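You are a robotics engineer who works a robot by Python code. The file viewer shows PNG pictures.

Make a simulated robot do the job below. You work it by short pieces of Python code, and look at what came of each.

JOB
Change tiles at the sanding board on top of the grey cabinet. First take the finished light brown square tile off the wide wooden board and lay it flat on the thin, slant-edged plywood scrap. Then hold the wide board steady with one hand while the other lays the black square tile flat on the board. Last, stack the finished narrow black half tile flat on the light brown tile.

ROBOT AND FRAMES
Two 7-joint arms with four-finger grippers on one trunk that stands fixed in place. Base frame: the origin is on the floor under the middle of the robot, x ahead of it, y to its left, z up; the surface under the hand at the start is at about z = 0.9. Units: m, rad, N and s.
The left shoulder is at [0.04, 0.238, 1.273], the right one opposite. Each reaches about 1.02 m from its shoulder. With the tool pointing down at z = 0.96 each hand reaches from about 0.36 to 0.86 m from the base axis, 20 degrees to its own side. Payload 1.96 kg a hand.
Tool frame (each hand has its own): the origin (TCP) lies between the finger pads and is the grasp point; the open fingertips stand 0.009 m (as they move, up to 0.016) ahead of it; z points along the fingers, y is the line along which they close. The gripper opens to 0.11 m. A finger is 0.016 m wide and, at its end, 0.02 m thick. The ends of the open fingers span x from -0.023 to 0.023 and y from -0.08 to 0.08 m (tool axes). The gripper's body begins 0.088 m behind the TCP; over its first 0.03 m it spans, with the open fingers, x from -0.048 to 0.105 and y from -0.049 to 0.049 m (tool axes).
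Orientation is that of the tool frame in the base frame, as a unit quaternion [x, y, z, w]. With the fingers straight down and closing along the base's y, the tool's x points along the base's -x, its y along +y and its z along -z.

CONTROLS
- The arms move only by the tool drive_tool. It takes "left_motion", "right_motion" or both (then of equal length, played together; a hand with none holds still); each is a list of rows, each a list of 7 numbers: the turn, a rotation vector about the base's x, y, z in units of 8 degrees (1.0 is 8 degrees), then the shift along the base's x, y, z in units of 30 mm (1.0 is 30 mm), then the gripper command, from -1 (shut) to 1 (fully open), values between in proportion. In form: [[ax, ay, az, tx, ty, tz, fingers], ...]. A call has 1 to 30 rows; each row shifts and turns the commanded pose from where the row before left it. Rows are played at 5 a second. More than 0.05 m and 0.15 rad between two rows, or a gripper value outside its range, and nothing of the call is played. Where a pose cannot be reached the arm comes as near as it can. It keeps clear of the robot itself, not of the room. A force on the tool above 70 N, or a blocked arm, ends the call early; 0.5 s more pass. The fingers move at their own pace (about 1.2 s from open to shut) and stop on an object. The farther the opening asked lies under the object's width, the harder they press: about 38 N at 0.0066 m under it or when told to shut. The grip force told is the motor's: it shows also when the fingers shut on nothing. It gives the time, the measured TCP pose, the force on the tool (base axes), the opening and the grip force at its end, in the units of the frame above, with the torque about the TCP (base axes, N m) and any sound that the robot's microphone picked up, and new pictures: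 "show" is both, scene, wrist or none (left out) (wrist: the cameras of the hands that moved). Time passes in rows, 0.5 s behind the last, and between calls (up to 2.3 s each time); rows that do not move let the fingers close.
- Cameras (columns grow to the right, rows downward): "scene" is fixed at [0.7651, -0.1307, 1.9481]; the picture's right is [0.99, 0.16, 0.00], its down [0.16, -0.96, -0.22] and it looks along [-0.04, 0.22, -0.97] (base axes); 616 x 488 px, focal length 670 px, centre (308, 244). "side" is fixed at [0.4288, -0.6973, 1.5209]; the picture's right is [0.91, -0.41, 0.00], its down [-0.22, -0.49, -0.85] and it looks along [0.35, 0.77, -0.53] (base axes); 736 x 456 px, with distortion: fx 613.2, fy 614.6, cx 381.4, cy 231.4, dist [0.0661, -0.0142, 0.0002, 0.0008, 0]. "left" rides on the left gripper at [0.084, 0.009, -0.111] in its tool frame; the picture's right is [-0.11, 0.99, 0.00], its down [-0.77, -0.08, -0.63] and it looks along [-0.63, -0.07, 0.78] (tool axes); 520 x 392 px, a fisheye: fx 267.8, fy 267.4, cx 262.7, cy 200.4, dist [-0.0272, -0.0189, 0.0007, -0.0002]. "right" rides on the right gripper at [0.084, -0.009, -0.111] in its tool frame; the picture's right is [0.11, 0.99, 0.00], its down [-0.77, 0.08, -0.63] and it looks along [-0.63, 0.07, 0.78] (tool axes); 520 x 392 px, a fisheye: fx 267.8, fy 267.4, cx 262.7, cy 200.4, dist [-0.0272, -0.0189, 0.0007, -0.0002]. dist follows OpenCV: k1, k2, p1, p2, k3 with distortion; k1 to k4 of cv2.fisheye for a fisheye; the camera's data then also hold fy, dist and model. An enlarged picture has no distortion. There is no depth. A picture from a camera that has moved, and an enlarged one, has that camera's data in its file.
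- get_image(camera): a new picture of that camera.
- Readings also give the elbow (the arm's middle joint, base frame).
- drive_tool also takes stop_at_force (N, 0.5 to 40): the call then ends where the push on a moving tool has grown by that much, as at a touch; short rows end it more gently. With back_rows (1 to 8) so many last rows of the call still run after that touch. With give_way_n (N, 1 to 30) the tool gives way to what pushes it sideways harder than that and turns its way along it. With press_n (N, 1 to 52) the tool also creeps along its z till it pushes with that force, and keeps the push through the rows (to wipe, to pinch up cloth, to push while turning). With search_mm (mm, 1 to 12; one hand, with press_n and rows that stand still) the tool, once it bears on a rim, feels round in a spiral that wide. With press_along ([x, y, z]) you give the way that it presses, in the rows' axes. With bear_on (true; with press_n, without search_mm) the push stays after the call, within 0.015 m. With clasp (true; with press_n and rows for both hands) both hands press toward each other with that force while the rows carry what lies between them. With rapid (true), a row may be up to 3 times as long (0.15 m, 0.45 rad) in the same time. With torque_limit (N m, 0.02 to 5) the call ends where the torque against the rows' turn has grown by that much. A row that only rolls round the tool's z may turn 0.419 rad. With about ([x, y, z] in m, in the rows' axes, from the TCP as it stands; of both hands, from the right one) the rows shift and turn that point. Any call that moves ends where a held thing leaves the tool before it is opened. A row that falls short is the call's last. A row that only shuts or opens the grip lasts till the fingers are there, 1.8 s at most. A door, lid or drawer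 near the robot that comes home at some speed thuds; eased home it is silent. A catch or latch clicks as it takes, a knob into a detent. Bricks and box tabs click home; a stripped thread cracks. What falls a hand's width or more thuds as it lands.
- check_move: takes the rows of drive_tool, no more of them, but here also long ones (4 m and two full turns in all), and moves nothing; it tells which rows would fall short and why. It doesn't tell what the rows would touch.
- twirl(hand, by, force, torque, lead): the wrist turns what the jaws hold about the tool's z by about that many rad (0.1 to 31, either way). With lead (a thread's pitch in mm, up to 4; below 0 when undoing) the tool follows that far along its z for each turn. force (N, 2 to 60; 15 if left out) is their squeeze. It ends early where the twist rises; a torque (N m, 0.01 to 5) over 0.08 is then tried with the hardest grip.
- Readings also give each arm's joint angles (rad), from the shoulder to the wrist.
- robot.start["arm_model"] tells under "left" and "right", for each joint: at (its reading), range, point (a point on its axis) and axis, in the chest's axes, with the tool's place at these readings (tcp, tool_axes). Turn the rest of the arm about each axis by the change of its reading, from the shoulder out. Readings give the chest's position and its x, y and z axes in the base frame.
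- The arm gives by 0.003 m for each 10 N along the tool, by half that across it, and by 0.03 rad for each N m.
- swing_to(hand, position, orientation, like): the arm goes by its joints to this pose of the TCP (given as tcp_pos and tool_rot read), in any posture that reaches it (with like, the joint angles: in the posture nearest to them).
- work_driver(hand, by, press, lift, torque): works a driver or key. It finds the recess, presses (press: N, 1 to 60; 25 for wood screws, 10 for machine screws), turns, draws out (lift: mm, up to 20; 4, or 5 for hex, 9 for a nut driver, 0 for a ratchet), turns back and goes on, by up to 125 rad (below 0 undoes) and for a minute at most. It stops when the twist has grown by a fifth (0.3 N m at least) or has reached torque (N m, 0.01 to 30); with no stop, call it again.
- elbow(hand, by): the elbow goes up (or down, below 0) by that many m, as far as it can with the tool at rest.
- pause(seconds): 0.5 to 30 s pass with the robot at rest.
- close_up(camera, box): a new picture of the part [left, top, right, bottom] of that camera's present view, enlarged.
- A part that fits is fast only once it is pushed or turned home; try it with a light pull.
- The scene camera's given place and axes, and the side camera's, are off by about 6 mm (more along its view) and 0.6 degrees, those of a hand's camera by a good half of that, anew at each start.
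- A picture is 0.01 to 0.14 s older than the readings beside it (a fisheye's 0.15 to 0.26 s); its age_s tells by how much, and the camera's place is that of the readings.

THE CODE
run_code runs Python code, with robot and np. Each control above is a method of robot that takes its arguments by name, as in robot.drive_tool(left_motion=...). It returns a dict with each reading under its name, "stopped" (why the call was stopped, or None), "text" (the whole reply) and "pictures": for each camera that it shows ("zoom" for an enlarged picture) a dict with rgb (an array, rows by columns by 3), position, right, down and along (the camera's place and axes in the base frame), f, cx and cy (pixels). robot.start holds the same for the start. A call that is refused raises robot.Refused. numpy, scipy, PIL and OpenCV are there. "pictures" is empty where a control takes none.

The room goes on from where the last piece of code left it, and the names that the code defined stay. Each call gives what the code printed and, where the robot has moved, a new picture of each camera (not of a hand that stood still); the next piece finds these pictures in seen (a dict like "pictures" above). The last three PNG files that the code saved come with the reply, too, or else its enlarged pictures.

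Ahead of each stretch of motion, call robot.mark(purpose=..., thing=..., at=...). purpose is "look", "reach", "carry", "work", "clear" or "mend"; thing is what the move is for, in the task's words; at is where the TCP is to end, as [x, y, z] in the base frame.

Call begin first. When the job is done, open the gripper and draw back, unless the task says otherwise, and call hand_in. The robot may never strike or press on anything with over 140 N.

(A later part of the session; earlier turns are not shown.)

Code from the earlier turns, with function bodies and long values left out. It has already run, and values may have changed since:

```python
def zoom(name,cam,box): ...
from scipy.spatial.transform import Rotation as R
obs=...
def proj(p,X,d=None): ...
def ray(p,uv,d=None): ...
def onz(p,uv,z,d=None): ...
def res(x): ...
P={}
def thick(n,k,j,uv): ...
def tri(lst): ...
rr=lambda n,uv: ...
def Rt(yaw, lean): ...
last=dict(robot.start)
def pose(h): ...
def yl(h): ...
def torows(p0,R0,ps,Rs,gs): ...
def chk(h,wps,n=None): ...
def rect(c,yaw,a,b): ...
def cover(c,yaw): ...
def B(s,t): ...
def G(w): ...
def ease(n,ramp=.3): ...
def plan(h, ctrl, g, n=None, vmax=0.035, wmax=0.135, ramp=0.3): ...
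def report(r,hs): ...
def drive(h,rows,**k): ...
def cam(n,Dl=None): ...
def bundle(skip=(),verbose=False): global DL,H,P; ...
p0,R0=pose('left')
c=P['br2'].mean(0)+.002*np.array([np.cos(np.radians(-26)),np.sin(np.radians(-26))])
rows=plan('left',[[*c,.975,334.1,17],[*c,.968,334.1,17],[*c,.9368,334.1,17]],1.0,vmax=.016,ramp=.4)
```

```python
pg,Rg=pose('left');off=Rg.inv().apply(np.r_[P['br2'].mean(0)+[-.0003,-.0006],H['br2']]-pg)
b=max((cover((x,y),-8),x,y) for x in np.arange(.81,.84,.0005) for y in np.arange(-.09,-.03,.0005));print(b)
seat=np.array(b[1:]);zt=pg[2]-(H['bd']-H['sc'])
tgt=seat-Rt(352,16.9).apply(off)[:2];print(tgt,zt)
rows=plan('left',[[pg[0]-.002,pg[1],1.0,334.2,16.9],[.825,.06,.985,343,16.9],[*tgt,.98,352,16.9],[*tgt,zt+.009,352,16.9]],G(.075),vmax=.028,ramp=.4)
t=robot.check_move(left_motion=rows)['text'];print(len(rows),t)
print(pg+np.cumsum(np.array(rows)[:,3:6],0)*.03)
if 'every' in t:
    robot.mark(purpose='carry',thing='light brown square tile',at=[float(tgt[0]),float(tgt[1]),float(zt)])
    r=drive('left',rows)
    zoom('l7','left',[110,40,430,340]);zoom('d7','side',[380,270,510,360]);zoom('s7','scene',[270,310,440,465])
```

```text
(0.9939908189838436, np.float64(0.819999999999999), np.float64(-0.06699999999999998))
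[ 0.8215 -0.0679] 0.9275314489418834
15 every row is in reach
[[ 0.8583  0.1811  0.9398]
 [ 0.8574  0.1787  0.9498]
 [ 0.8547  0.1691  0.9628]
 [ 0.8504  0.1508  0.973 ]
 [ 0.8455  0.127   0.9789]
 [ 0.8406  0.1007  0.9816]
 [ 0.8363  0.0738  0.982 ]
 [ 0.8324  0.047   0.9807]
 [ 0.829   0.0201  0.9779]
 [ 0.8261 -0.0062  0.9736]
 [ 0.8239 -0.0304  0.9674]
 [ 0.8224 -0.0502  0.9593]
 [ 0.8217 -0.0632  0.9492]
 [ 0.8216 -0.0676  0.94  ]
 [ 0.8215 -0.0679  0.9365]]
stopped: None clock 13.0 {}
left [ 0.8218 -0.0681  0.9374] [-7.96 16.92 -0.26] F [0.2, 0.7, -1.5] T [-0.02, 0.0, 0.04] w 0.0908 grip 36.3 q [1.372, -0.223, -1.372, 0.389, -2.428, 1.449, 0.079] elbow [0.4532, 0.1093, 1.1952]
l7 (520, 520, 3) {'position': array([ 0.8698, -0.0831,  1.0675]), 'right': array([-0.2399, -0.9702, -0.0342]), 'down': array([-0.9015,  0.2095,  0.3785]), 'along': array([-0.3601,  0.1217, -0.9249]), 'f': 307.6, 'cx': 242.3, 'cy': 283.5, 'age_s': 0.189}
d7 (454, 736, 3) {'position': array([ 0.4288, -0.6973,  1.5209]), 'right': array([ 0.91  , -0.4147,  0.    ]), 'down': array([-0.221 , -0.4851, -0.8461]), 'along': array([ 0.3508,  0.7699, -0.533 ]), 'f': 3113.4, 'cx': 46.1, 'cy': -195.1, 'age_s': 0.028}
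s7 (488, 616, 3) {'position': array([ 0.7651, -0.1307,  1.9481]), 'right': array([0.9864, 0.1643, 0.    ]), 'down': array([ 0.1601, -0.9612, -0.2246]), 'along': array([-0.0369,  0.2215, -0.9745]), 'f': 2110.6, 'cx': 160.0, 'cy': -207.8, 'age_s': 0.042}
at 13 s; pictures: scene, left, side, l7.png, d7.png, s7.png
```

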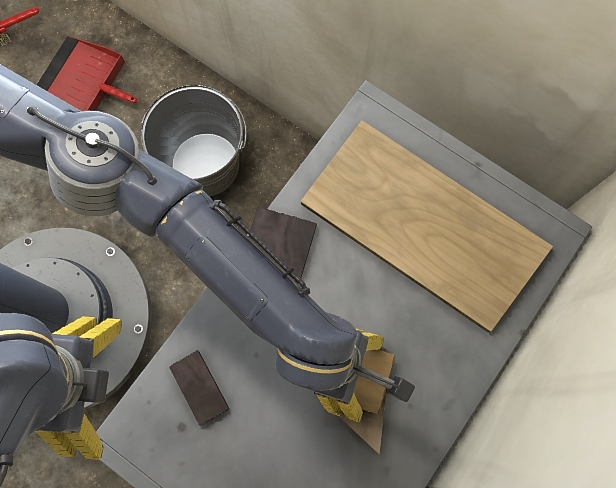

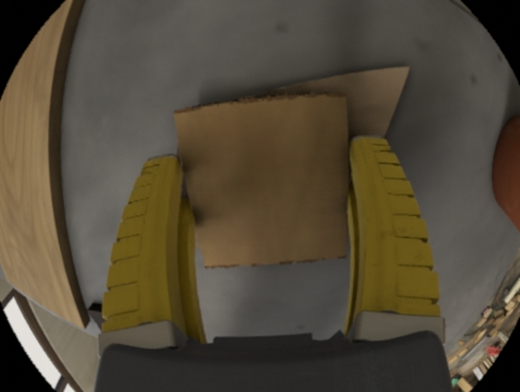

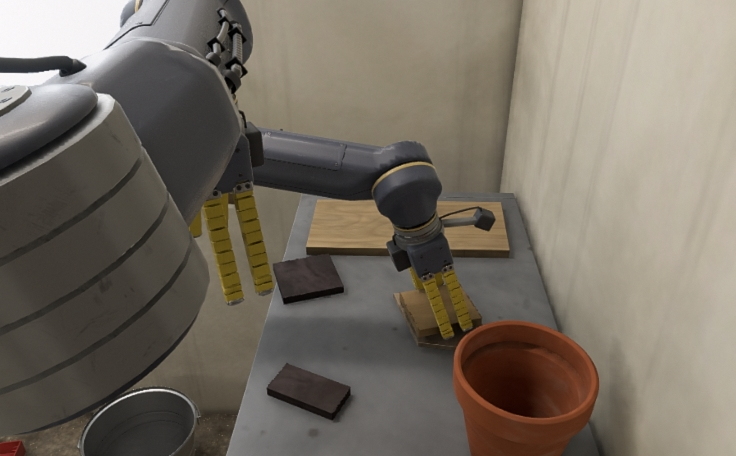

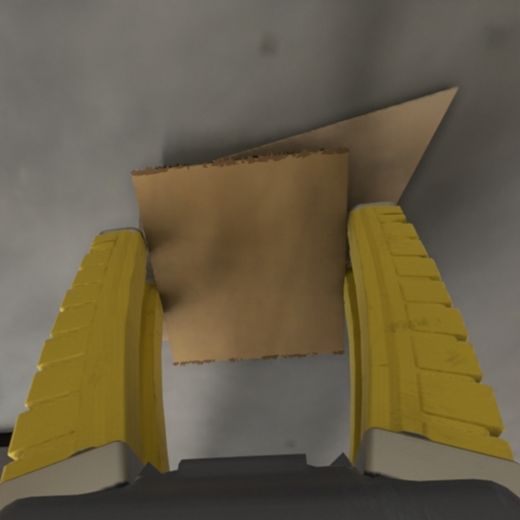

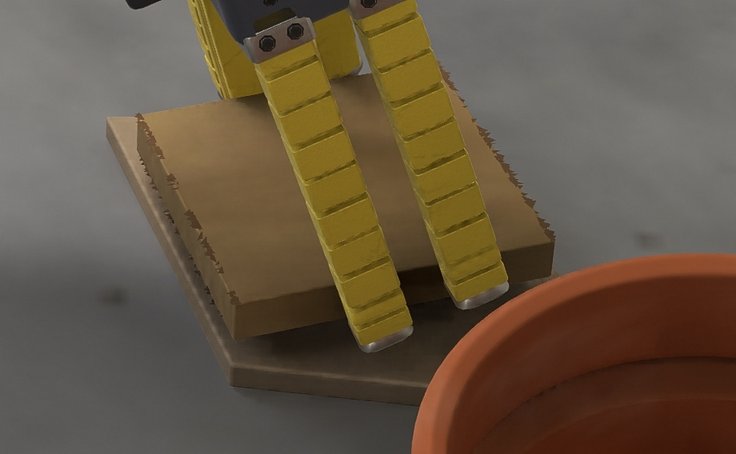

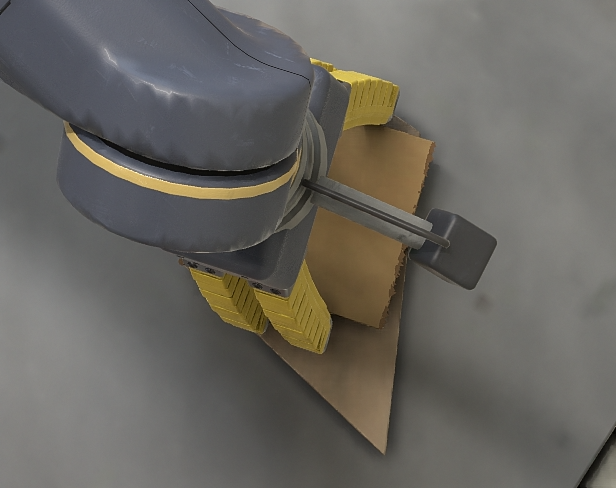

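```python
rows=[[0,0,0,0,0,-d/.03,G(.075)] for d in(.003,.003,.002,.0015,.001,.001,.001)]
print(robot.check_move(left_motion=rows)['text'])
robot.mark(purpose='carry',thing='light brown square tile',at=[float(tgt[0]),float(tgt[1]),float(zt)])
r=drive('left',rows,stop_at_force=3.5)
zoom('l8','left',[110,40,430,340]);zoom('d8','side',[380,270,510,360]);zoom('d8b','side',[255,240,375,320])
```

```text
every row is in reach
stopped: stopped in row 7 (left hand): the force on the tool changed by as much as was asked; the commanded pose now lies on the row's line, as far along as the tool got clock 14.9 {}
left [ 0.82   -0.0668  0.9273] [-8.09 16.82 -0.15] F [0.4, 0.4, 1.1] T [-0.03, 0.01, 0.02] w 0.0908 grip 36.0 q [1.361, -0.241, -1.365, 0.344, -2.419, 1.422, 0.065] elbow [0.4542, 0.1037, 1.1913]
l8 (520, 520, 3) {'position': array([ 0.8691, -0.0825,  1.0576]), 'right': array([-0.2403, -0.9702, -0.0316]), 'down': array([-0.9013,  0.2108,  0.3786]), 'along': array([-0.3607,  0.1195, -0.925 ]), 'f': 307.6, 'cx': 242.3, 'cy': 283.5, 'age_s': 0.208}
d8 (454, 736, 3) {'position': array([ 0.4288, -0.6973,  1.5209]), 'right': array([ 0.91  , -0.4147,  0.    ]), 'down': array([-0.221 , -0.4851, -0.8461]), 'along': array([ 0.3508,  0.7699, -0.533 ]), 'f': 3113.4, 'cx': 46.1, 'cy': -195.1, 'age_s': 0.014}
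d8b (454, 736, 3) {'position': array([ 0.4288, -0.6973,  1.5209]), 'right': array([ 0.91  , -0.4147,  0.    ]), 'down': array([-0.221 , -0.4851, -0.8461]), 'along': array([ 0.3508,  0.7699, -0.533 ]), 'f': 3496.6, 'cx': 745.7, 'cy': -49.1, 'age_s': 0.014}
at 15 s; pictures: scene, left, side, l8.png, d8.png, d8b.png
```

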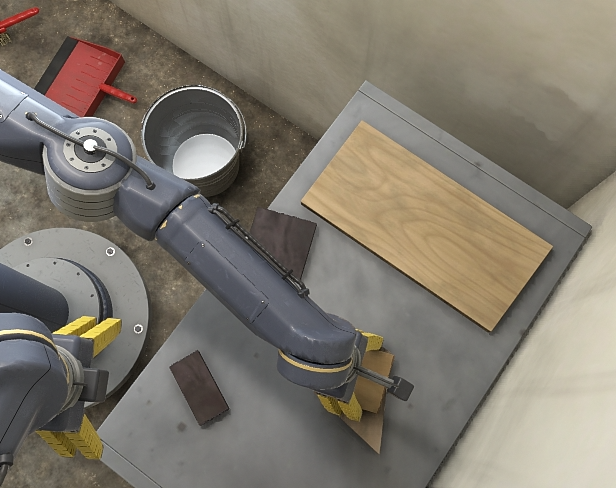

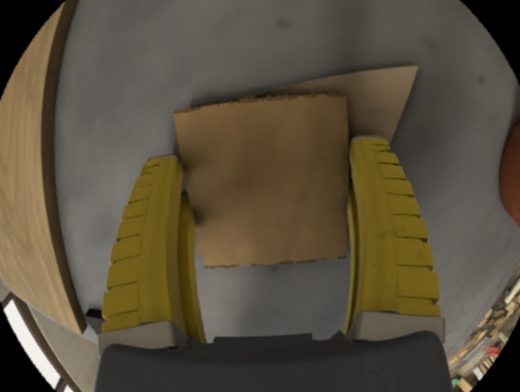

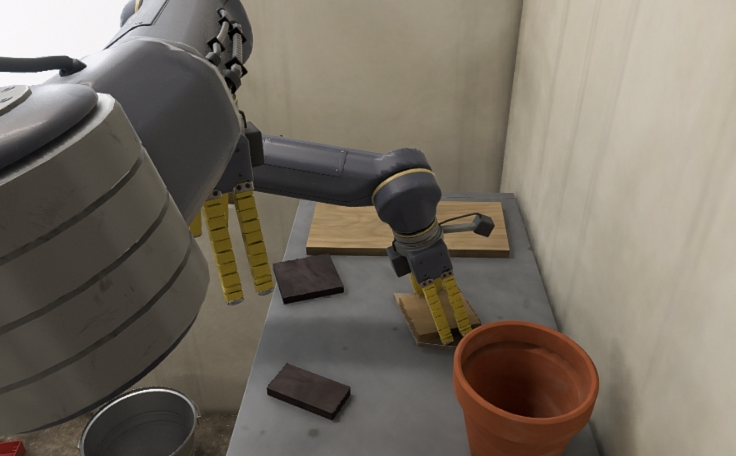

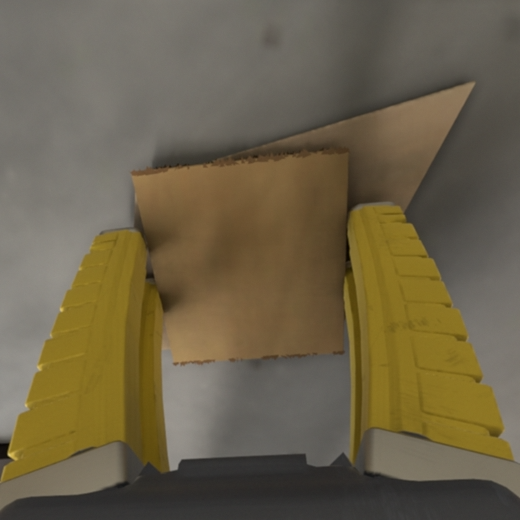

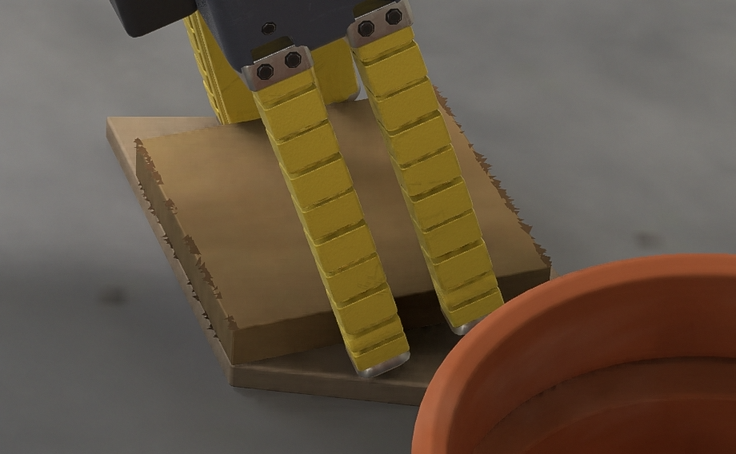

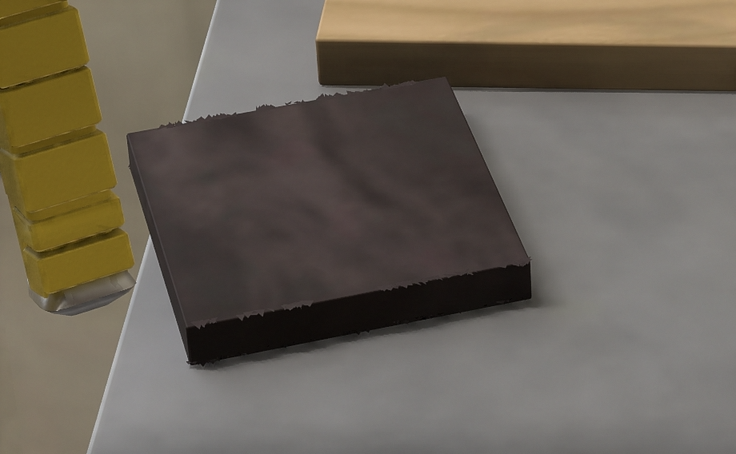

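```python
robot.mark(purpose='clear',thing='light brown square tile',at=list(last['left_tcp_pos']))
r=drive('left',[[0,0,0,0,0,0,1.0]])
u=np.array([np.cos(np.radians(-6.5)),np.sin(np.radians(-6.5))]);v=np.array([-u[1],u[0]])
cb=P['bk'].mean(0);print('board corner in tile axes',(P['bd'][3]-cb)@u,(P['bd'][3]-cb)@v)
g=cb-.014*u
p0,_=pose('left')
rows=plan('left',[[p0[0]-.012,p0[1]+.002,1.03,352,15],[g[0]+.02,g[1]-.02,1.02,353.5,2],[*g,.952,353.5,0]],1.0,vmax=.036,ramp=.4)
t=robot.check_move(left_motion=rows)['text'];print(len(rows),t)
print(p0+np.cumsum(np.array(rows)[:,3:6],0)*.03)
if 'every' in t and last['left_gripper_width']>.105:
    robot.mark(purpose='reach',thing='black square tile',at=[float(g[0]),float(g[1]),.9135])
    r=drive('left',rows)
    zoom('l9','left',[110,20,430,340]);zoom('d9','side',[255,240,375,320]);zoom('s9','scene',[270,310,440,465])
```

```text
stopped: None clock 15.8 {}
left [ 0.82   -0.0668  0.9272] [-8.09 16.82 -0.15] F [0.1, 0.5, 0.4] T [0.03, 0.0, 0.01] w 0.1101 grip 0.0 q [1.361, -0.239, -1.367, 0.344, -2.419, 1.422, 0.065] elbow [0.4542, 0.1037, 1.1913]
board corner in tile axes 0.015101556741050525 0.07706259898690278
12 every row is in reach
[[ 0.8192 -0.0665  0.9329]
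 [ 0.8153 -0.0637  0.9487]
 [ 0.8049 -0.0536  0.9697]
 [ 0.7872 -0.0344  0.9879]
 [ 0.7654 -0.0096  0.9991]
 [ 0.7426  0.0169  1.0036]
 [ 0.7198  0.0438  1.0024]
 [ 0.6976  0.07    0.9959]
 [ 0.6783  0.0927  0.9845]
 [ 0.6646  0.1086  0.9699]
 [ 0.6577  0.1162  0.9571]
 [ 0.6559  0.118   0.952 ]]
stopped: None clock 18.5 {}
left [0.6588 0.1176 0.9514] [-6.42  0.11 -0.01] F [-0.9, 0.0, -0.6] T [0.0, 0.02, -0.01] w 0.1101 grip 0.1 q [1.363, 0.429, -1.475, 1.449, -2.365, 1.887, 0.297] elbow [0.4487, 0.3936, 1.1902]
l9 (520, 520, 3) {'position': array([0.7407, 0.1005, 1.0617]), 'right': array([-0.2161, -0.9764,  0.0011]), 'down': array([-0.7612,  0.1691,  0.626 ]), 'along': array([-0.6114,  0.1345, -0.7797]), 'f': 287.7, 'cx': 241.7, 'cy': 307.6, 'age_s': 0.194}
d9 (454, 736, 3) {'position': array([ 0.4288, -0.6973,  1.5209]), 'right': array([ 0.91  , -0.4147,  0.    ]), 'down': array([-0.221 , -0.4851, -0.8461]), 'along': array([ 0.3508,  0.7699, -0.533 ]), 'f': 3496.6, 'cx': 745.7, 'cy': -49.1, 'age_s': 0.034}
s9 (488, 616, 3) {'position': array([ 0.7651, -0.1307,  1.9481]), 'right': array([0.9864, 0.1643, 0.    ]), 'down': array([ 0.1601, -0.9612, -0.2246]), 'along': array([-0.0369,  0.2215, -0.9745]), 'f': 2110.6, 'cx': 160.0, 'cy': -207.8, 'age_s': 0.014}
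at 19 s; pictures: scene, left, side, l9.png, d9.png, s9.png
```

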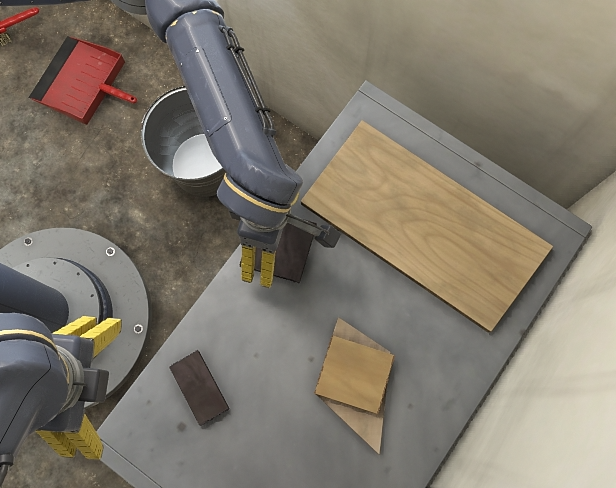

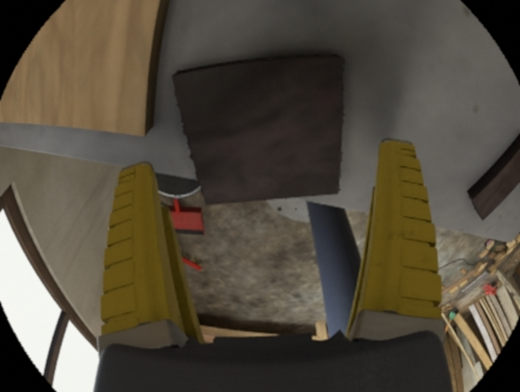

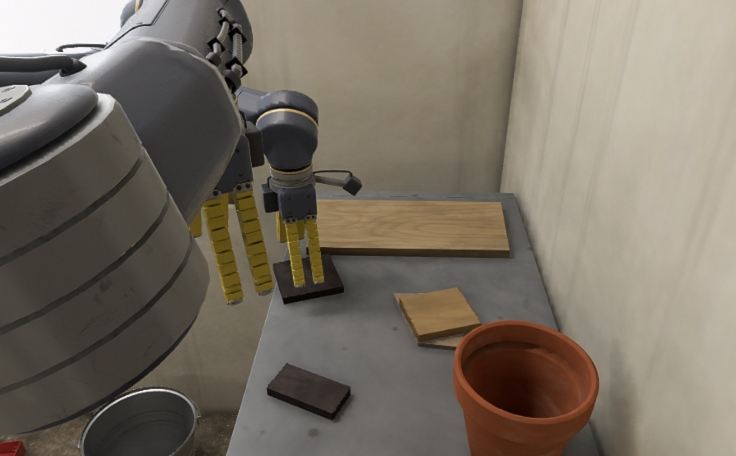

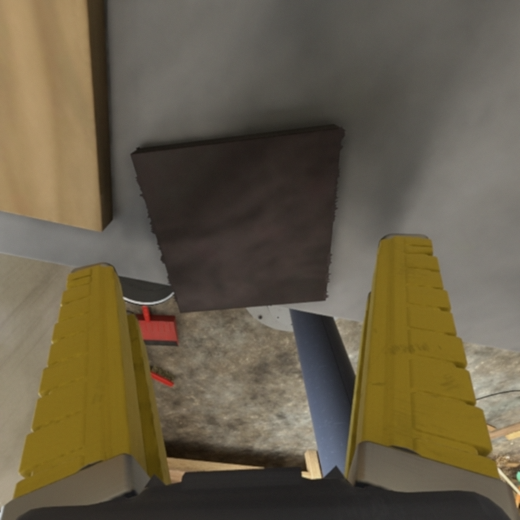

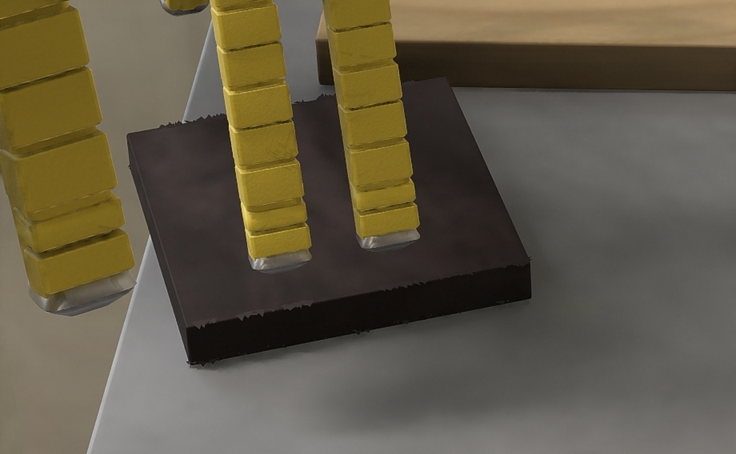

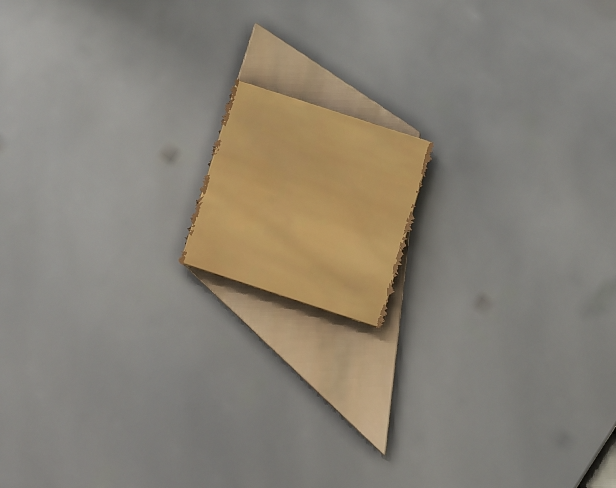

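```python
q=np.array([onz(cam('l9'),uv,H['bk']) for uv in[(180,312),(131,154),(344,129),(326,300)]])[:,:2];e=np.roll(q,-1,0)-q
print(q.mean(0),cb,np.linalg.norm(e,axis=1),np.degrees(np.arctan2(e[:,1],e[:,0])),onz(cam('l9'),(101,231),H['bd']),P['bd'][3])
cb2=(q.mean(0)+cb)/2
if np.linalg.norm(q.mean(0)-cb)<.003:
    g=cb2-.014*u
    rows=plan('left',[[*g,.94,353.5,0],[*g,.9135,353.5,0]],1.0,vmax=.010,ramp=.45);print(len(rows))
    robot.mark(purpose='reach',thing='black square tile',at=[float(g[0]),float(g[1]),.9135])
    r=drive('left',rows)
    zoom('l10','left',[110,20,430,340]);zoom('d10','side',[255,240,375,320]);zoom('s10','scene',[220,190,340,300])
```

```text
[0.6707 0.1162] [0.6698 0.1164] [0.0966 0.0978 0.0963 0.0975] [ -6.7315 -96.7713 173.0928  83.4004] [0.6941 0.1902 0.9172] [0.6935 0.1913]
6
stopped: None clock 20.0 {}
left [0.6549 0.1178 0.9143] [-6.31  0.11 -0.01] F [-0.2, 0.1, -1.0] T [-0.06, -0.03, 0.01] w 0.1101 grip 0.0 q [1.309, 0.422, -1.482, 1.428, -2.384, 1.833, 0.314] elbow [0.448, 0.3902, 1.1689]
l10 (520, 520, 3) {'position': array([0.7395, 0.0989, 1.0244]), 'right': array([-0.2156, -0.9764,  0.0007]), 'down': array([-0.7595,  0.1681,  0.6284]), 'along': array([-0.6138,  0.1351, -0.7779]), 'f': 287.7, 'cx': 241.7, 'cy': 307.6, 'age_s': 0.191}
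d10 (454, 736, 3) {'position': array([ 0.4288, -0.6973,  1.5209]), 'right': array([ 0.91  , -0.4147,  0.    ]), 'down': array([-0.221 , -0.4851, -0.8461]), 'along': array([ 0.3508,  0.7699, -0.533 ]), 'f': 3496.6, 'cx': 745.7, 'cy': -49.1, 'age_s': 0.031}
s10 (488, 616, 3) {'position': array([ 0.7651, -0.1307,  1.9481]), 'right': array([0.9864, 0.1643, 0.    ]), 'down': array([ 0.1601, -0.9612, -0.2246]), 'along': array([-0.0369,  0.2215, -0.9745]), 'f': 2974.1, 'cx': 432.2, 'cy': 239.6, 'age_s': 0.044}
at 20 s; pictures: scene, left, side, l10.png, d10.png, s10.png
```

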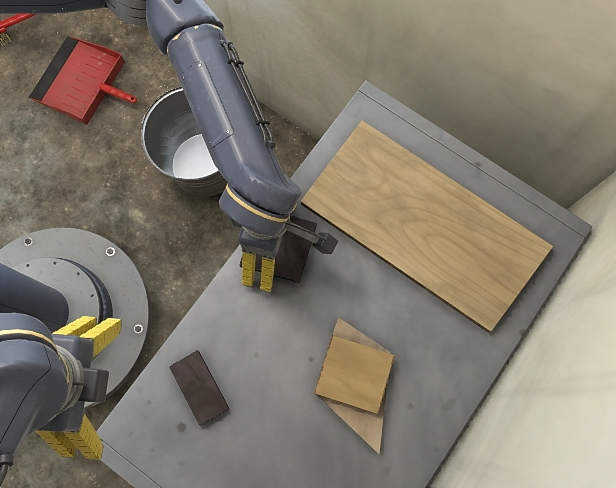

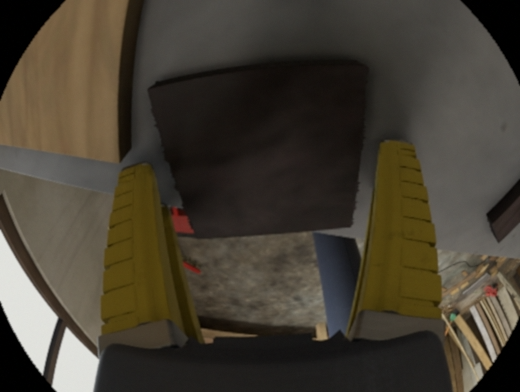

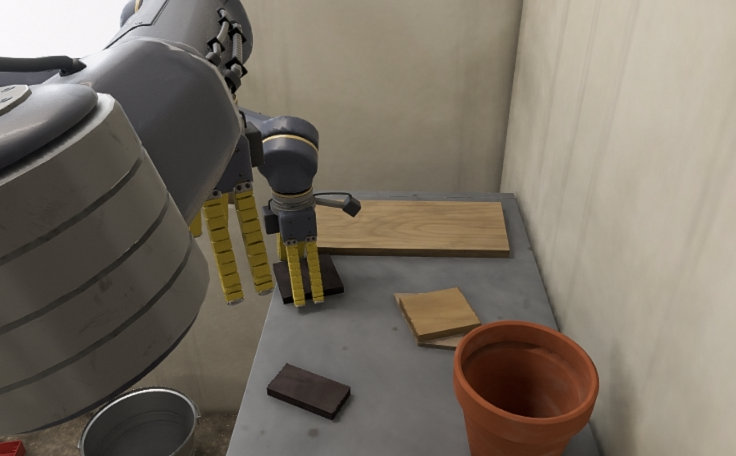

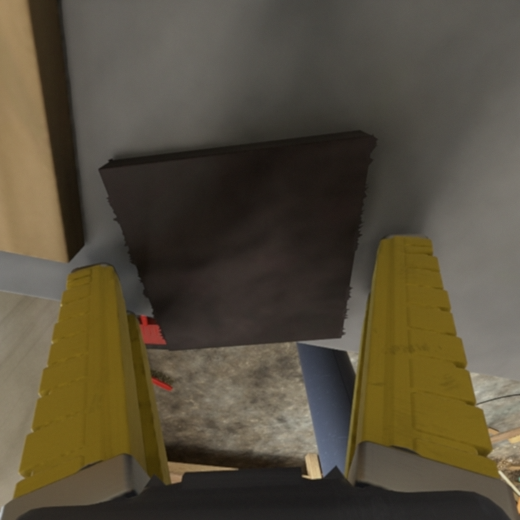

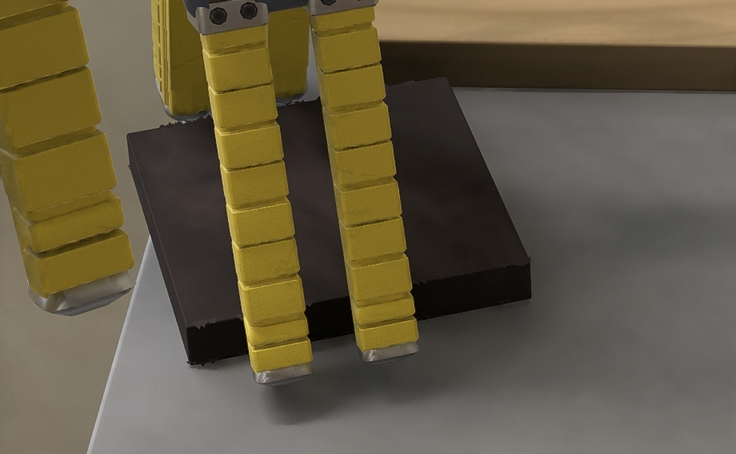

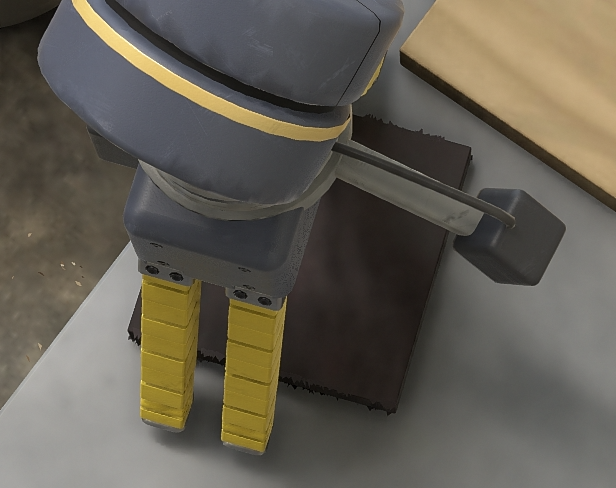

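```python
obs['bk']['l10']=[(165,350),(99,170),(377,138),(343,338)]
obs['bd']['l10']=[None,None,None,(68,262)]
obs['sc']['l8']=[None,None,(475,83),None]
bundle()
for z in(.910,.912,.914):
    q=np.array([onz(cam('l10'),uv,z) for uv in obs['bk']['l10']]);print(z,q.mean(0),np.linalg.norm(np.roll(q,-1,0)-q,axis=1))
for l in([('s10',(162,431)),('d10',(284,379))],[('s10',(242,454)),('d10',(390,356))]):
    print(tri([ray(cam(n),uv) for n,uv in l]))
```

```text
[[-0.0081 -0.0031 -0.0044  0.0151  0.0025 -0.0024]
 [ 0.0022  0.      0.0021  0.0045  0.0048 -0.0026]
 [-0.003   0.0002 -0.0007 -0.002  -0.0006 -0.0004]
 [-0.0022 -0.0043 -0.0031  0.0021  0.0012 -0.0024]] 49.11247847307023 2.5122948111010963 [ 0.0149  0.0041  0.0455 -0.0957  0.0447 -0.1077]
br z 0.9295 c [0.8248 0.2239] sd [0.0006 0.0007] 0.0015 len [0.0985 0.0902 0.0982 0.0906] ang [ -26.2 -116.2  154.    64. ]
bd z 0.9147 c [0.8972 0.189 ] sd [0.0007 0.0007] 0.0015 len [0.3707 0.1729 0.3616 0.1746] ang [ -26.  -119.   154.3   64. ]
bk z 0.9111 c [0.6704 0.1159] sd [0.0004 0.0005] 0.0015 len [0.0991 0.0996 0.0991 0.0999] ang [ -6.9 -96.4 173.2  83.6]
hf z 0.9107 c [ 0.5904 -0.1253] sd [0.0005 0.0007] 0.0016 len [0.0494 0.0998 0.0492 0.0996] ang [  39.6  -51.  -140.6  129.1]
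sc z 0.9057 c [ 0.8242 -0.0716] sd [0.0006 0.0007] 0.0016 len [0.0966 0.1528 0.131  0.1214] ang [-24.  -88.6 146.7  81.7]
br2 z 0.9298 c [0.8586 0.1835] sd [0.0006 0.0006] 0.0014 len [0.0986 0.0906 0.0987 0.0917] ang [ -26.2 -115.8  154.5   64.1]
0.91 [0.6704 0.1157 0.91  ] [0.098  0.1006 0.0986 0.1024]
0.912 [0.6716 0.1154 0.912 ] [0.0963 0.0988 0.0969 0.1006]
0.914 [0.6728 0.1152 0.914 ] [0.0946 0.0971 0.0952 0.0988]
[0.6336 0.0389 0.9109]
[0.6632 0.0354 0.9118]
at 20 s; pictures: none, as the robot has not moved
```

```python
robot.mark(purpose='reach',thing='black square tile',at=[float(g[0]),float(g[1]),.912])
r=drive('left',[[0,0,0,0,0,-.002/.03,G(.105)],[0,0,0,0,0,0,G(.095)],[0,0,0,0,0,0,G(.085)]])
zoom('l11','left',[110,20,430,340]);zoom('d11','side',[255,240,375,320])
```

```text
stopped: None clock 21.3 {}
left [0.6556 0.1191 0.9129] [-6.31  0.11 -0.12] F [0.4, -0.2, -0.3] T [-0.01, 0.05, -0.02] w 0.0988 grip 36.8 q [1.307, 0.422, -1.484, 1.428, -2.384, 1.833, 0.312] elbow [0.4426, 0.3918, 1.1656]
l11 (520, 520, 3) {'position': array([0.7386, 0.1013, 1.0234]), 'right': array([-0.2167, -0.9762,  0.    ]), 'down': array([-0.7589,  0.1685,  0.629 ]), 'along': array([-0.6141,  0.1363, -0.7774]), 'f': 287.7, 'cx': 241.7, 'cy': 307.6, 'age_s': 0.189}
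d11 (454, 736, 3) {'position': array([ 0.4288, -0.6973,  1.5209]), 'right': array([ 0.91  , -0.4147,  0.    ]), 'down': array([-0.221 , -0.4851, -0.8461]), 'along': array([ 0.3508,  0.7699, -0.533 ]), 'f': 3496.6, 'cx': 745.7, 'cy': -49.1, 'age_s': 0.028}
at 21 s; pictures: scene, left, side, l11.png, d11.png
```

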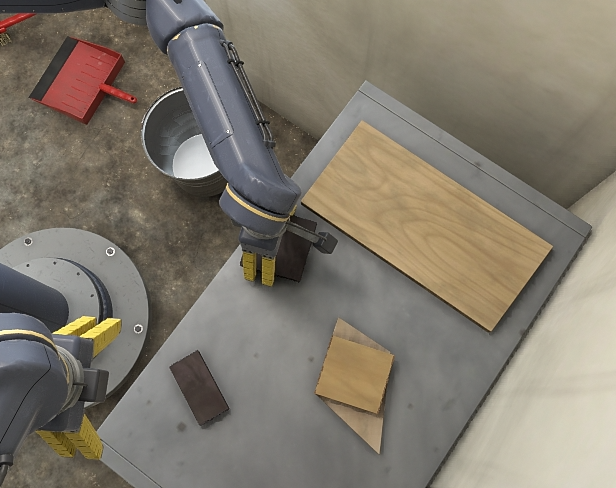

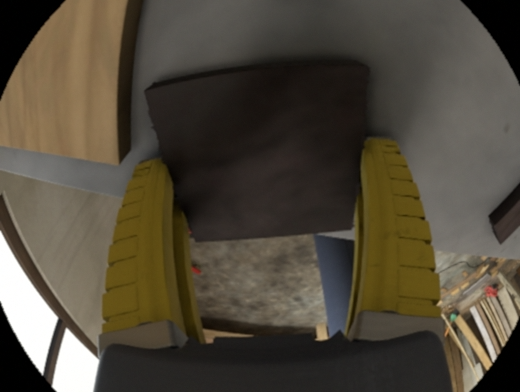

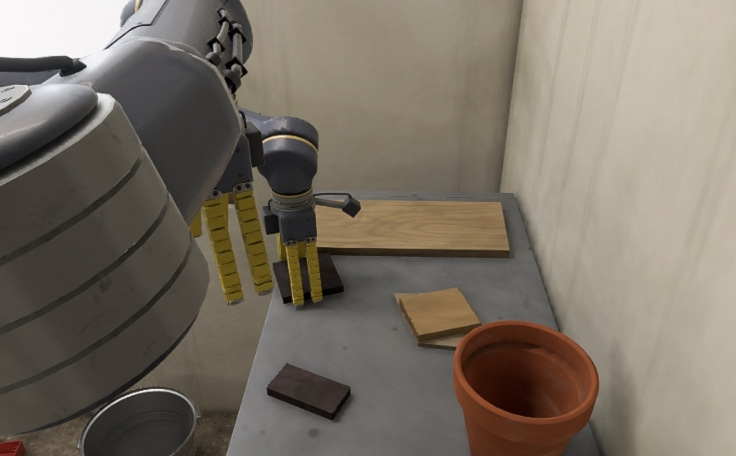

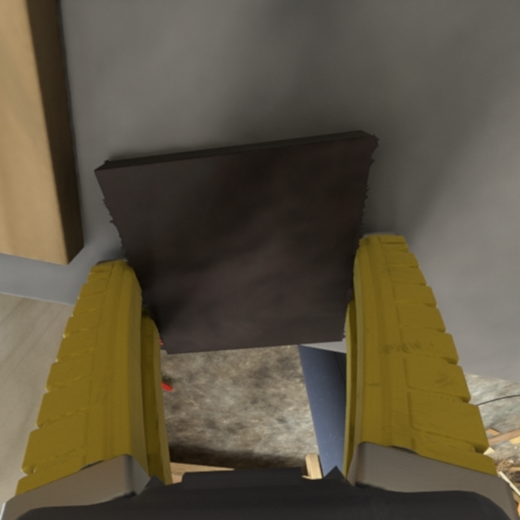

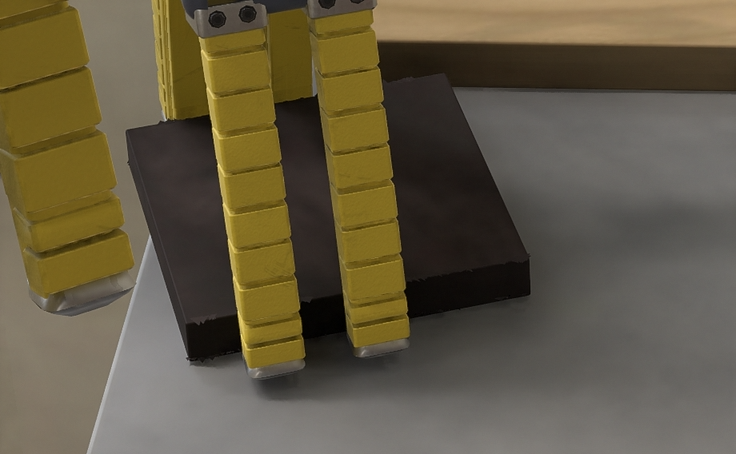

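```python
pg,Rg=pose('left');zb=pg[2]+.0167
tl=B(.067,.092)
rows=plan('left',[[pg[0],pg[1],.985,353.7,0],[pg[0]+.02,pg[1]+.02,.995,349,0],[*tl,.99,334.1,0],[*tl,zb+.04,334.1,0]],G(.085),vmax=.028,ramp=.4)
t=robot.check_move(left_motion=rows)['text'];print(len(rows),t,tl)
print(pg+np.cumsum(np.array(rows)[:,3:6],0)*.03)
if 'every' in t:
    robot.mark(purpose='carry',thing='black square tile',at=[float(tl[0]),float(tl[1]),float(zb+.04)])
    r=drive('left',rows)
    zoom('l12','left',[110,20,430,340])
```

```text
12 every row is in reach [0.7948 0.2438]
[[0.6556 0.1191 0.9174]
 [0.6562 0.1197 0.9304]
 [0.6597 0.123  0.9499]
 [0.6711 0.1335 0.9692]
 [0.6896 0.1503 0.9803]
 [0.7098 0.1685 0.985 ]
 [0.7304 0.1869 0.9864]
 [0.7509 0.2051 0.9855]
 [0.7696 0.2216 0.9828]
 [0.7844 0.2347 0.9787]
 [0.7932 0.2424 0.9734]
 [0.7948 0.2438 0.9696]]
stopped: None clock 24.2 {}
left [0.7959 0.2423 0.9699] [-26.01  -0.09   0.14] F [-0.1, -0.7, -0.6] T [0.02, 0.04, -0.01] w 0.0988 grip 36.8 q [1.473, 0.325, -1.578, 0.731, -2.157, 1.785, -0.599] elbow [0.4666, 0.3493, 1.2344]
l12 (520, 520, 3) {'position': array([0.8671, 0.1971, 1.08  ]), 'right': array([-0.5291, -0.8485,  0.0025]), 'down': array([-0.6581,  0.4122,  0.63  ]), 'along': array([-0.5356,  0.3317, -0.7766]), 'f': 287.7, 'cx': 241.7, 'cy': 307.6, 'age_s': 0.2}
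at 24 s; pictures: scene, left, side, l12.png
```

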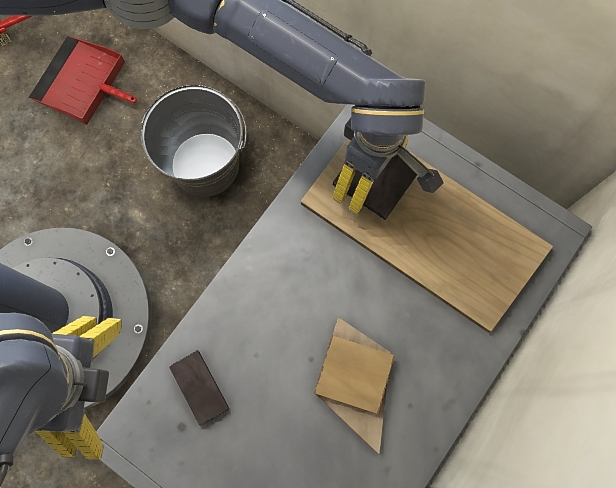

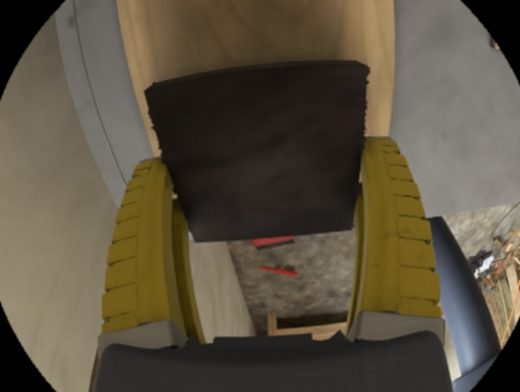

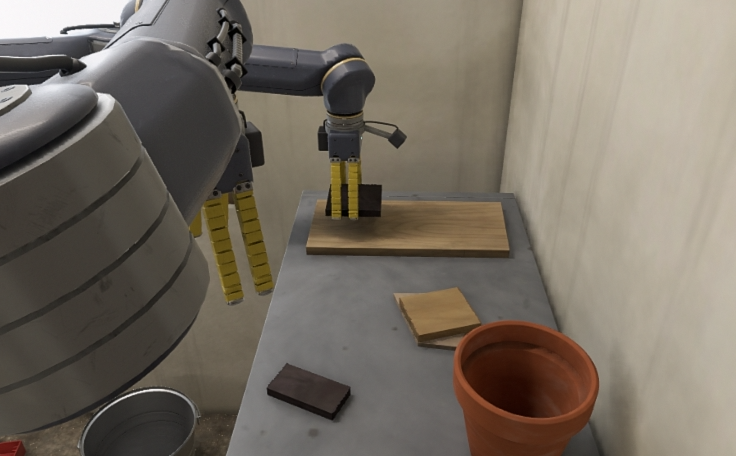

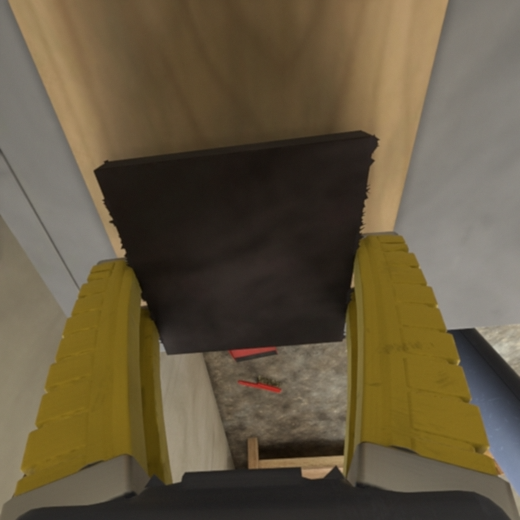

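```python
from scipy.spatial import cKDTree
def box(x,y,z,d=.008):
    return np.array(np.meshgrid(*[np.linspace(a,b,max(2,int((b-a)/d)+1)) for a,b in(x,y,z)])).reshape(3,-1).T
def handpts(fy):
    w=box((-.06,.06),(-.06,.06),(-.29,-.17));w=w[np.hypot(w[:,0],w[:,1])<.061]
    return np.vstack([box((-.023,.023),(-fy,fy),(-.09,.012)),box((-.028,.028),(-.049,.049),(-.17,-.088)),box((-.05,-.028),(-.025,.025),(-.15,-.095)),box((.07,.11),(-.03,.03),(-.14,-.098)),box((.03,.09),(-.015,.015),(-.165,-.12)),w])
pl,Rl=pose('left')
Lp=np.vstack([handpts(.08),box((-.035,.065),(-.05,.05),(0,.015))]);Lp=np.vstack([pl+Rl.apply(Lp),pl+Rl.apply(Lp)-[0,0,.04]]);T=cKDTree(Lp)
def sim(h,rows):
    p,Q=pose(h);out=[]
    for w in rows:
        p=p+np.array(w[3:6])*.03;Q=R.from_rotvec(np.array(w[:3])*np.radians(8))*Q;out.append((p,Q))
    return out
hp=B(.212,.038);print(hp)
ctrl=[[.70,-.08,1.13,75,12],[hp[0]-.03,hp[1]-.03,1.04,22,50],[*hp,.950,22,50]]
rows=plan('right',ctrl,(1.0,G(.02)),ramp=.2,wmax=.14)
print(len(rows),robot.check_move(right_motion=rows+[[0,0,0,0,0,-.6,G(.02)]])['text'])
Rp=handpts(.055)
for p,Q in sim('right',rows):
    W=p+Q.apply(Rp);print(p,'%.3f'%T.query(W)[0].min(),'%.3f'%W[:,2].min())
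```

```text
[0.9014 0.1317]
27 every row is in reach
[ 0.5089 -0.1451  1.1595] 0.354 1.147
[ 0.5148 -0.143   1.1585] 0.347 1.146
[ 0.5241 -0.1396  1.157 ] 0.338 1.145
[ 0.5362 -0.1349  1.1548] 0.327 1.142
[ 0.5501 -0.1291  1.1521] 0.315 1.139
[ 0.5648 -0.1225  1.1489] 0.304 1.135
[ 0.5798 -0.1154  1.1455] 0.290 1.131
[ 0.5951 -0.1076  1.1417] 0.273 1.127
[ 0.6106 -0.0993  1.1376] 0.258 1.122
[ 0.6265 -0.0904  1.1331] 0.243 1.117
[ 0.6426 -0.0808  1.1281] 0.224 1.111
[ 0.6591 -0.0706  1.1227] 0.202 1.105
[ 0.6759 -0.0596  1.1168] 0.184 1.099
[ 0.6931 -0.048   1.1103] 0.170 1.092
[ 0.7107 -0.0355  1.1032] 0.161 1.084
[ 0.7286 -0.0223  1.0954] 0.153 1.075
[ 0.7471 -0.0082  1.0868] 0.139 1.066
[0.766  0.0069 1.0771] 0.118 1.055
[0.7855 0.0231 1.0663] 0.089 1.044
[0.8057 0.0405 1.0538] 0.064 1.031
[0.8269 0.0594 1.0391] 0.052 1.015
[0.8485 0.0795 1.0217] 0.044 0.997
[0.8681 0.0984 1.0027] 0.023 0.978
[0.8838 0.1139 0.9836] 0.017 0.958
[0.8943 0.1246 0.9665] 0.010 0.941
[0.8998 0.1301 0.9544] 0.007 0.929
[0.9014 0.1317 0.95  ] 0.007 0.925
at 24 s; pictures: scene, side
```

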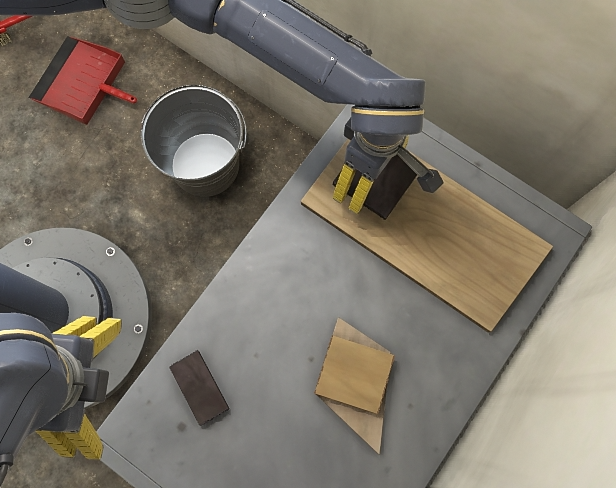

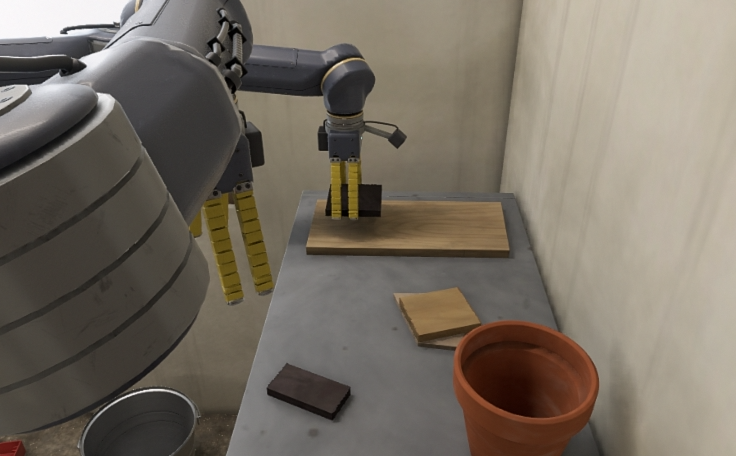

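```python
Rp=handpts(.055);Rp=Rp[(Rp[:,2]<-.088)|(np.abs(Rp[:,1])<=np.interp(Rp[:,2],[-.09,-.05,-.02,.012],[.052,.053,.043,.031]))]
Lh=pl+Rl.apply(handpts(.08));Th=cKDTree(np.vstack([Lh,Lh-[0,0,.02],Lh-[0,0,.04]]))
Lt=pl+Rl.apply(box((-.035,.065),(-.05,.05),(0,.055)));Tt=cKDTree(Lt)
for s_,t_ in((.212,.033),(.222,.033),(.232,.033)):
  for yaw in(22,30,38):
    for L in(50,54):
        c=B(s_,t_);rows=plan('right',[[.70,-.09,1.13,80,12],[c[0]-.02,c[1]-.04,1.03,yaw,L],[*c,.950,yaw,L]],(1.0,G(.02)),ramp=.2,wmax=.14)
        rows2=rows+[[0,0,0,0,0,-.5,G(.02)]]
        Ws=[p+Q.apply(Rp) for p,Q in sim('right',rows2)[-10:]]
        print(s_,t_,yaw,L,len(rows),'hand %.3f tile %.3f'%(min(Th.query(W)[0].min() for W in Ws),min(Tt.query(W)[0].min() for W in Ws)),robot.check_move(right_motion=rows2)['text'][:100])
```

```text
0.212 0.033 22 50 27 hand 0.014 tile 0.017 every row is in reach
0.212 0.033 22 54 27 hand 0.019 tile 0.017 every row is in reach
0.212 0.033 30 50 26 hand 0.016 tile 0.023 every row is in reach
0.212 0.033 30 54 26 hand 0.024 tile 0.023 every row is in reach
0.212 0.033 38 50 25 hand 0.020 tile 0.028 every row is in reach
0.212 0.033 38 54 25 hand 0.028 tile 0.027 every row is in reach
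0.222 0.033 22 50 27 hand 0.021 tile 0.025 every row is in reach
0.222 0.033 22 54 27 hand 0.022 tile 0.025 every row is in reach
0.222 0.033 30 50 26 hand 0.022 tile 0.031 right hand would fall short: row 27 (row 27: the arm is stretched; short by 0.006 m and 0.0 rad; no 
0.222 0.033 30 54 26 hand 0.026 tile 0.031 every row is in reach
0.222 0.033 38 50 25 hand 0.024 tile 0.036 right hand would fall short: row 24, 26 (row 24: the arm is stretched; short by 0.004 m and 0.0 rad;
0.222 0.033 38 54 25 hand 0.030 tile 0.037 right hand would fall short: row 26 (row 26: the arm is stretched; short by 0.007 m and 0.0 rad; no 
0.232 0.033 22 50 27 hand 0.028 tile 0.032 right hand would fall short: row 27, 28 (row 27: the arm is stretched; short by 0.003 m and 0.0 rad;
0.232 0.033 22 54 27 hand 0.028 tile 0.032 every row is in reach
0.232 0.033 30 50 26 hand 0.030 tile 0.040 right hand would fall short: row 25, 27 (row 25: the arm is stretched; short by 0.006 m and 0.0 rad;
0.232 0.033 30 54 26 hand 0.031 tile 0.040 every row is in reach
0.232 0.033 38 50 25 hand 0.031 tile 0.045 right hand would fall short: row 24, 26 (row 24: the arm is stretched; short by 0.015 m and 0.017 ra
0.232 0.033 38 54 25 hand 0.035 tile 0.045 right hand would fall short: row 24, 26 (row 24: the arm is stretched; short by 0.005 m and 0.0 rad;
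at 24 s; pictures: scene, side
```

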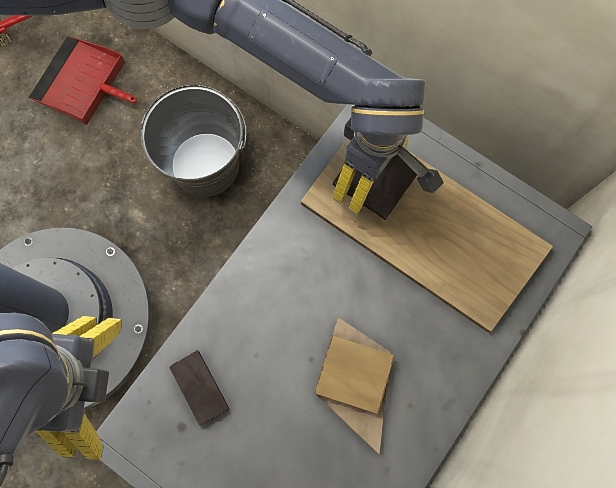

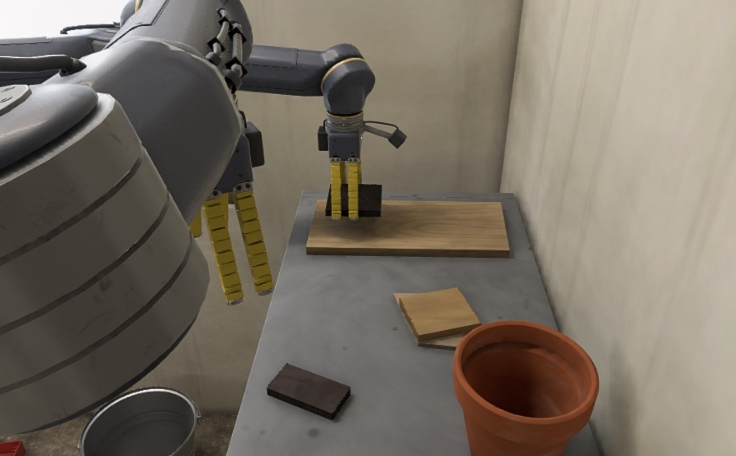

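```python
hp=B(.222,.035)
rows=plan('right',[[.70,-.09,1.13,80,12],[hp[0]-.02,hp[1]-.04,1.03,27,55],[*hp,.951,27,55]],(1.0,G(.02)),ramp=.2,wmax=.14)
t=robot.check_move(right_motion=rows+[[0,0,0,0,0,-.6,G(.02)]])['text'];print(len(rows),t,hp)
if 'every' in t:
    robot.mark(purpose='reach',thing='wide wooden board',at=[float(hp[0]),float(hp[1]),.94])
    r=drive('right',rows);report(r,['left'])
    zoom('d13','side',[300,100,540,300]);zoom('s13','scene',[290,110,570,340])
```

```text
27 every row is in reach [0.9091 0.1246]
stopped: None clock 30.1 {}
right [0.9102 0.1243 0.9517] [27.18 54.95 -0.09] F [0.8, -0.2, -0.2] T [-0.03, -0.02, -0.02] w 0.0217 grip 4.2 q [1.225, -0.175, -1.189, 0.469, -2.487, 0.593, 0.122] elbow [0.448, -0.1311, 1.1379]
stopped: None clock 30.1 {}
left [0.7961 0.242  0.9696] [-25.88  -0.06   0.25] F [-0.3, -0.9, -1.2] T [0.03, -0.01, 0.03] w 0.0988 grip 36.6 q [1.473, 0.323, -1.578, 0.728, -2.157, 1.784, -0.6] elbow [0.4666, 0.3493, 1.2344]
d13 (454, 736, 3) {'position': array([ 0.4288, -0.6973,  1.5209]), 'right': array([ 0.91  , -0.4147,  0.    ]), 'down': array([-0.221 , -0.4851, -0.8461]), 'along': array([ 0.3508,  0.7699, -0.533 ]), 'f': 1400.1, 'cx': 280.5, 'cy': 298.3, 'age_s': 0.027}
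s13 (488, 616, 3) {'position': array([ 0.7651, -0.1307,  1.9481]), 'right': array([0.9864, 0.1643, 0.    ]), 'down': array([ 0.1601, -0.9612, -0.2246]), 'along': array([-0.0369,  0.2215, -0.9745]), 'f': 1422.4, 'cx': 49.1, 'cy': 284.3, 'age_s': 0.041}
at 30 s; pictures: scene, right, side, d13.png, s13.png
```

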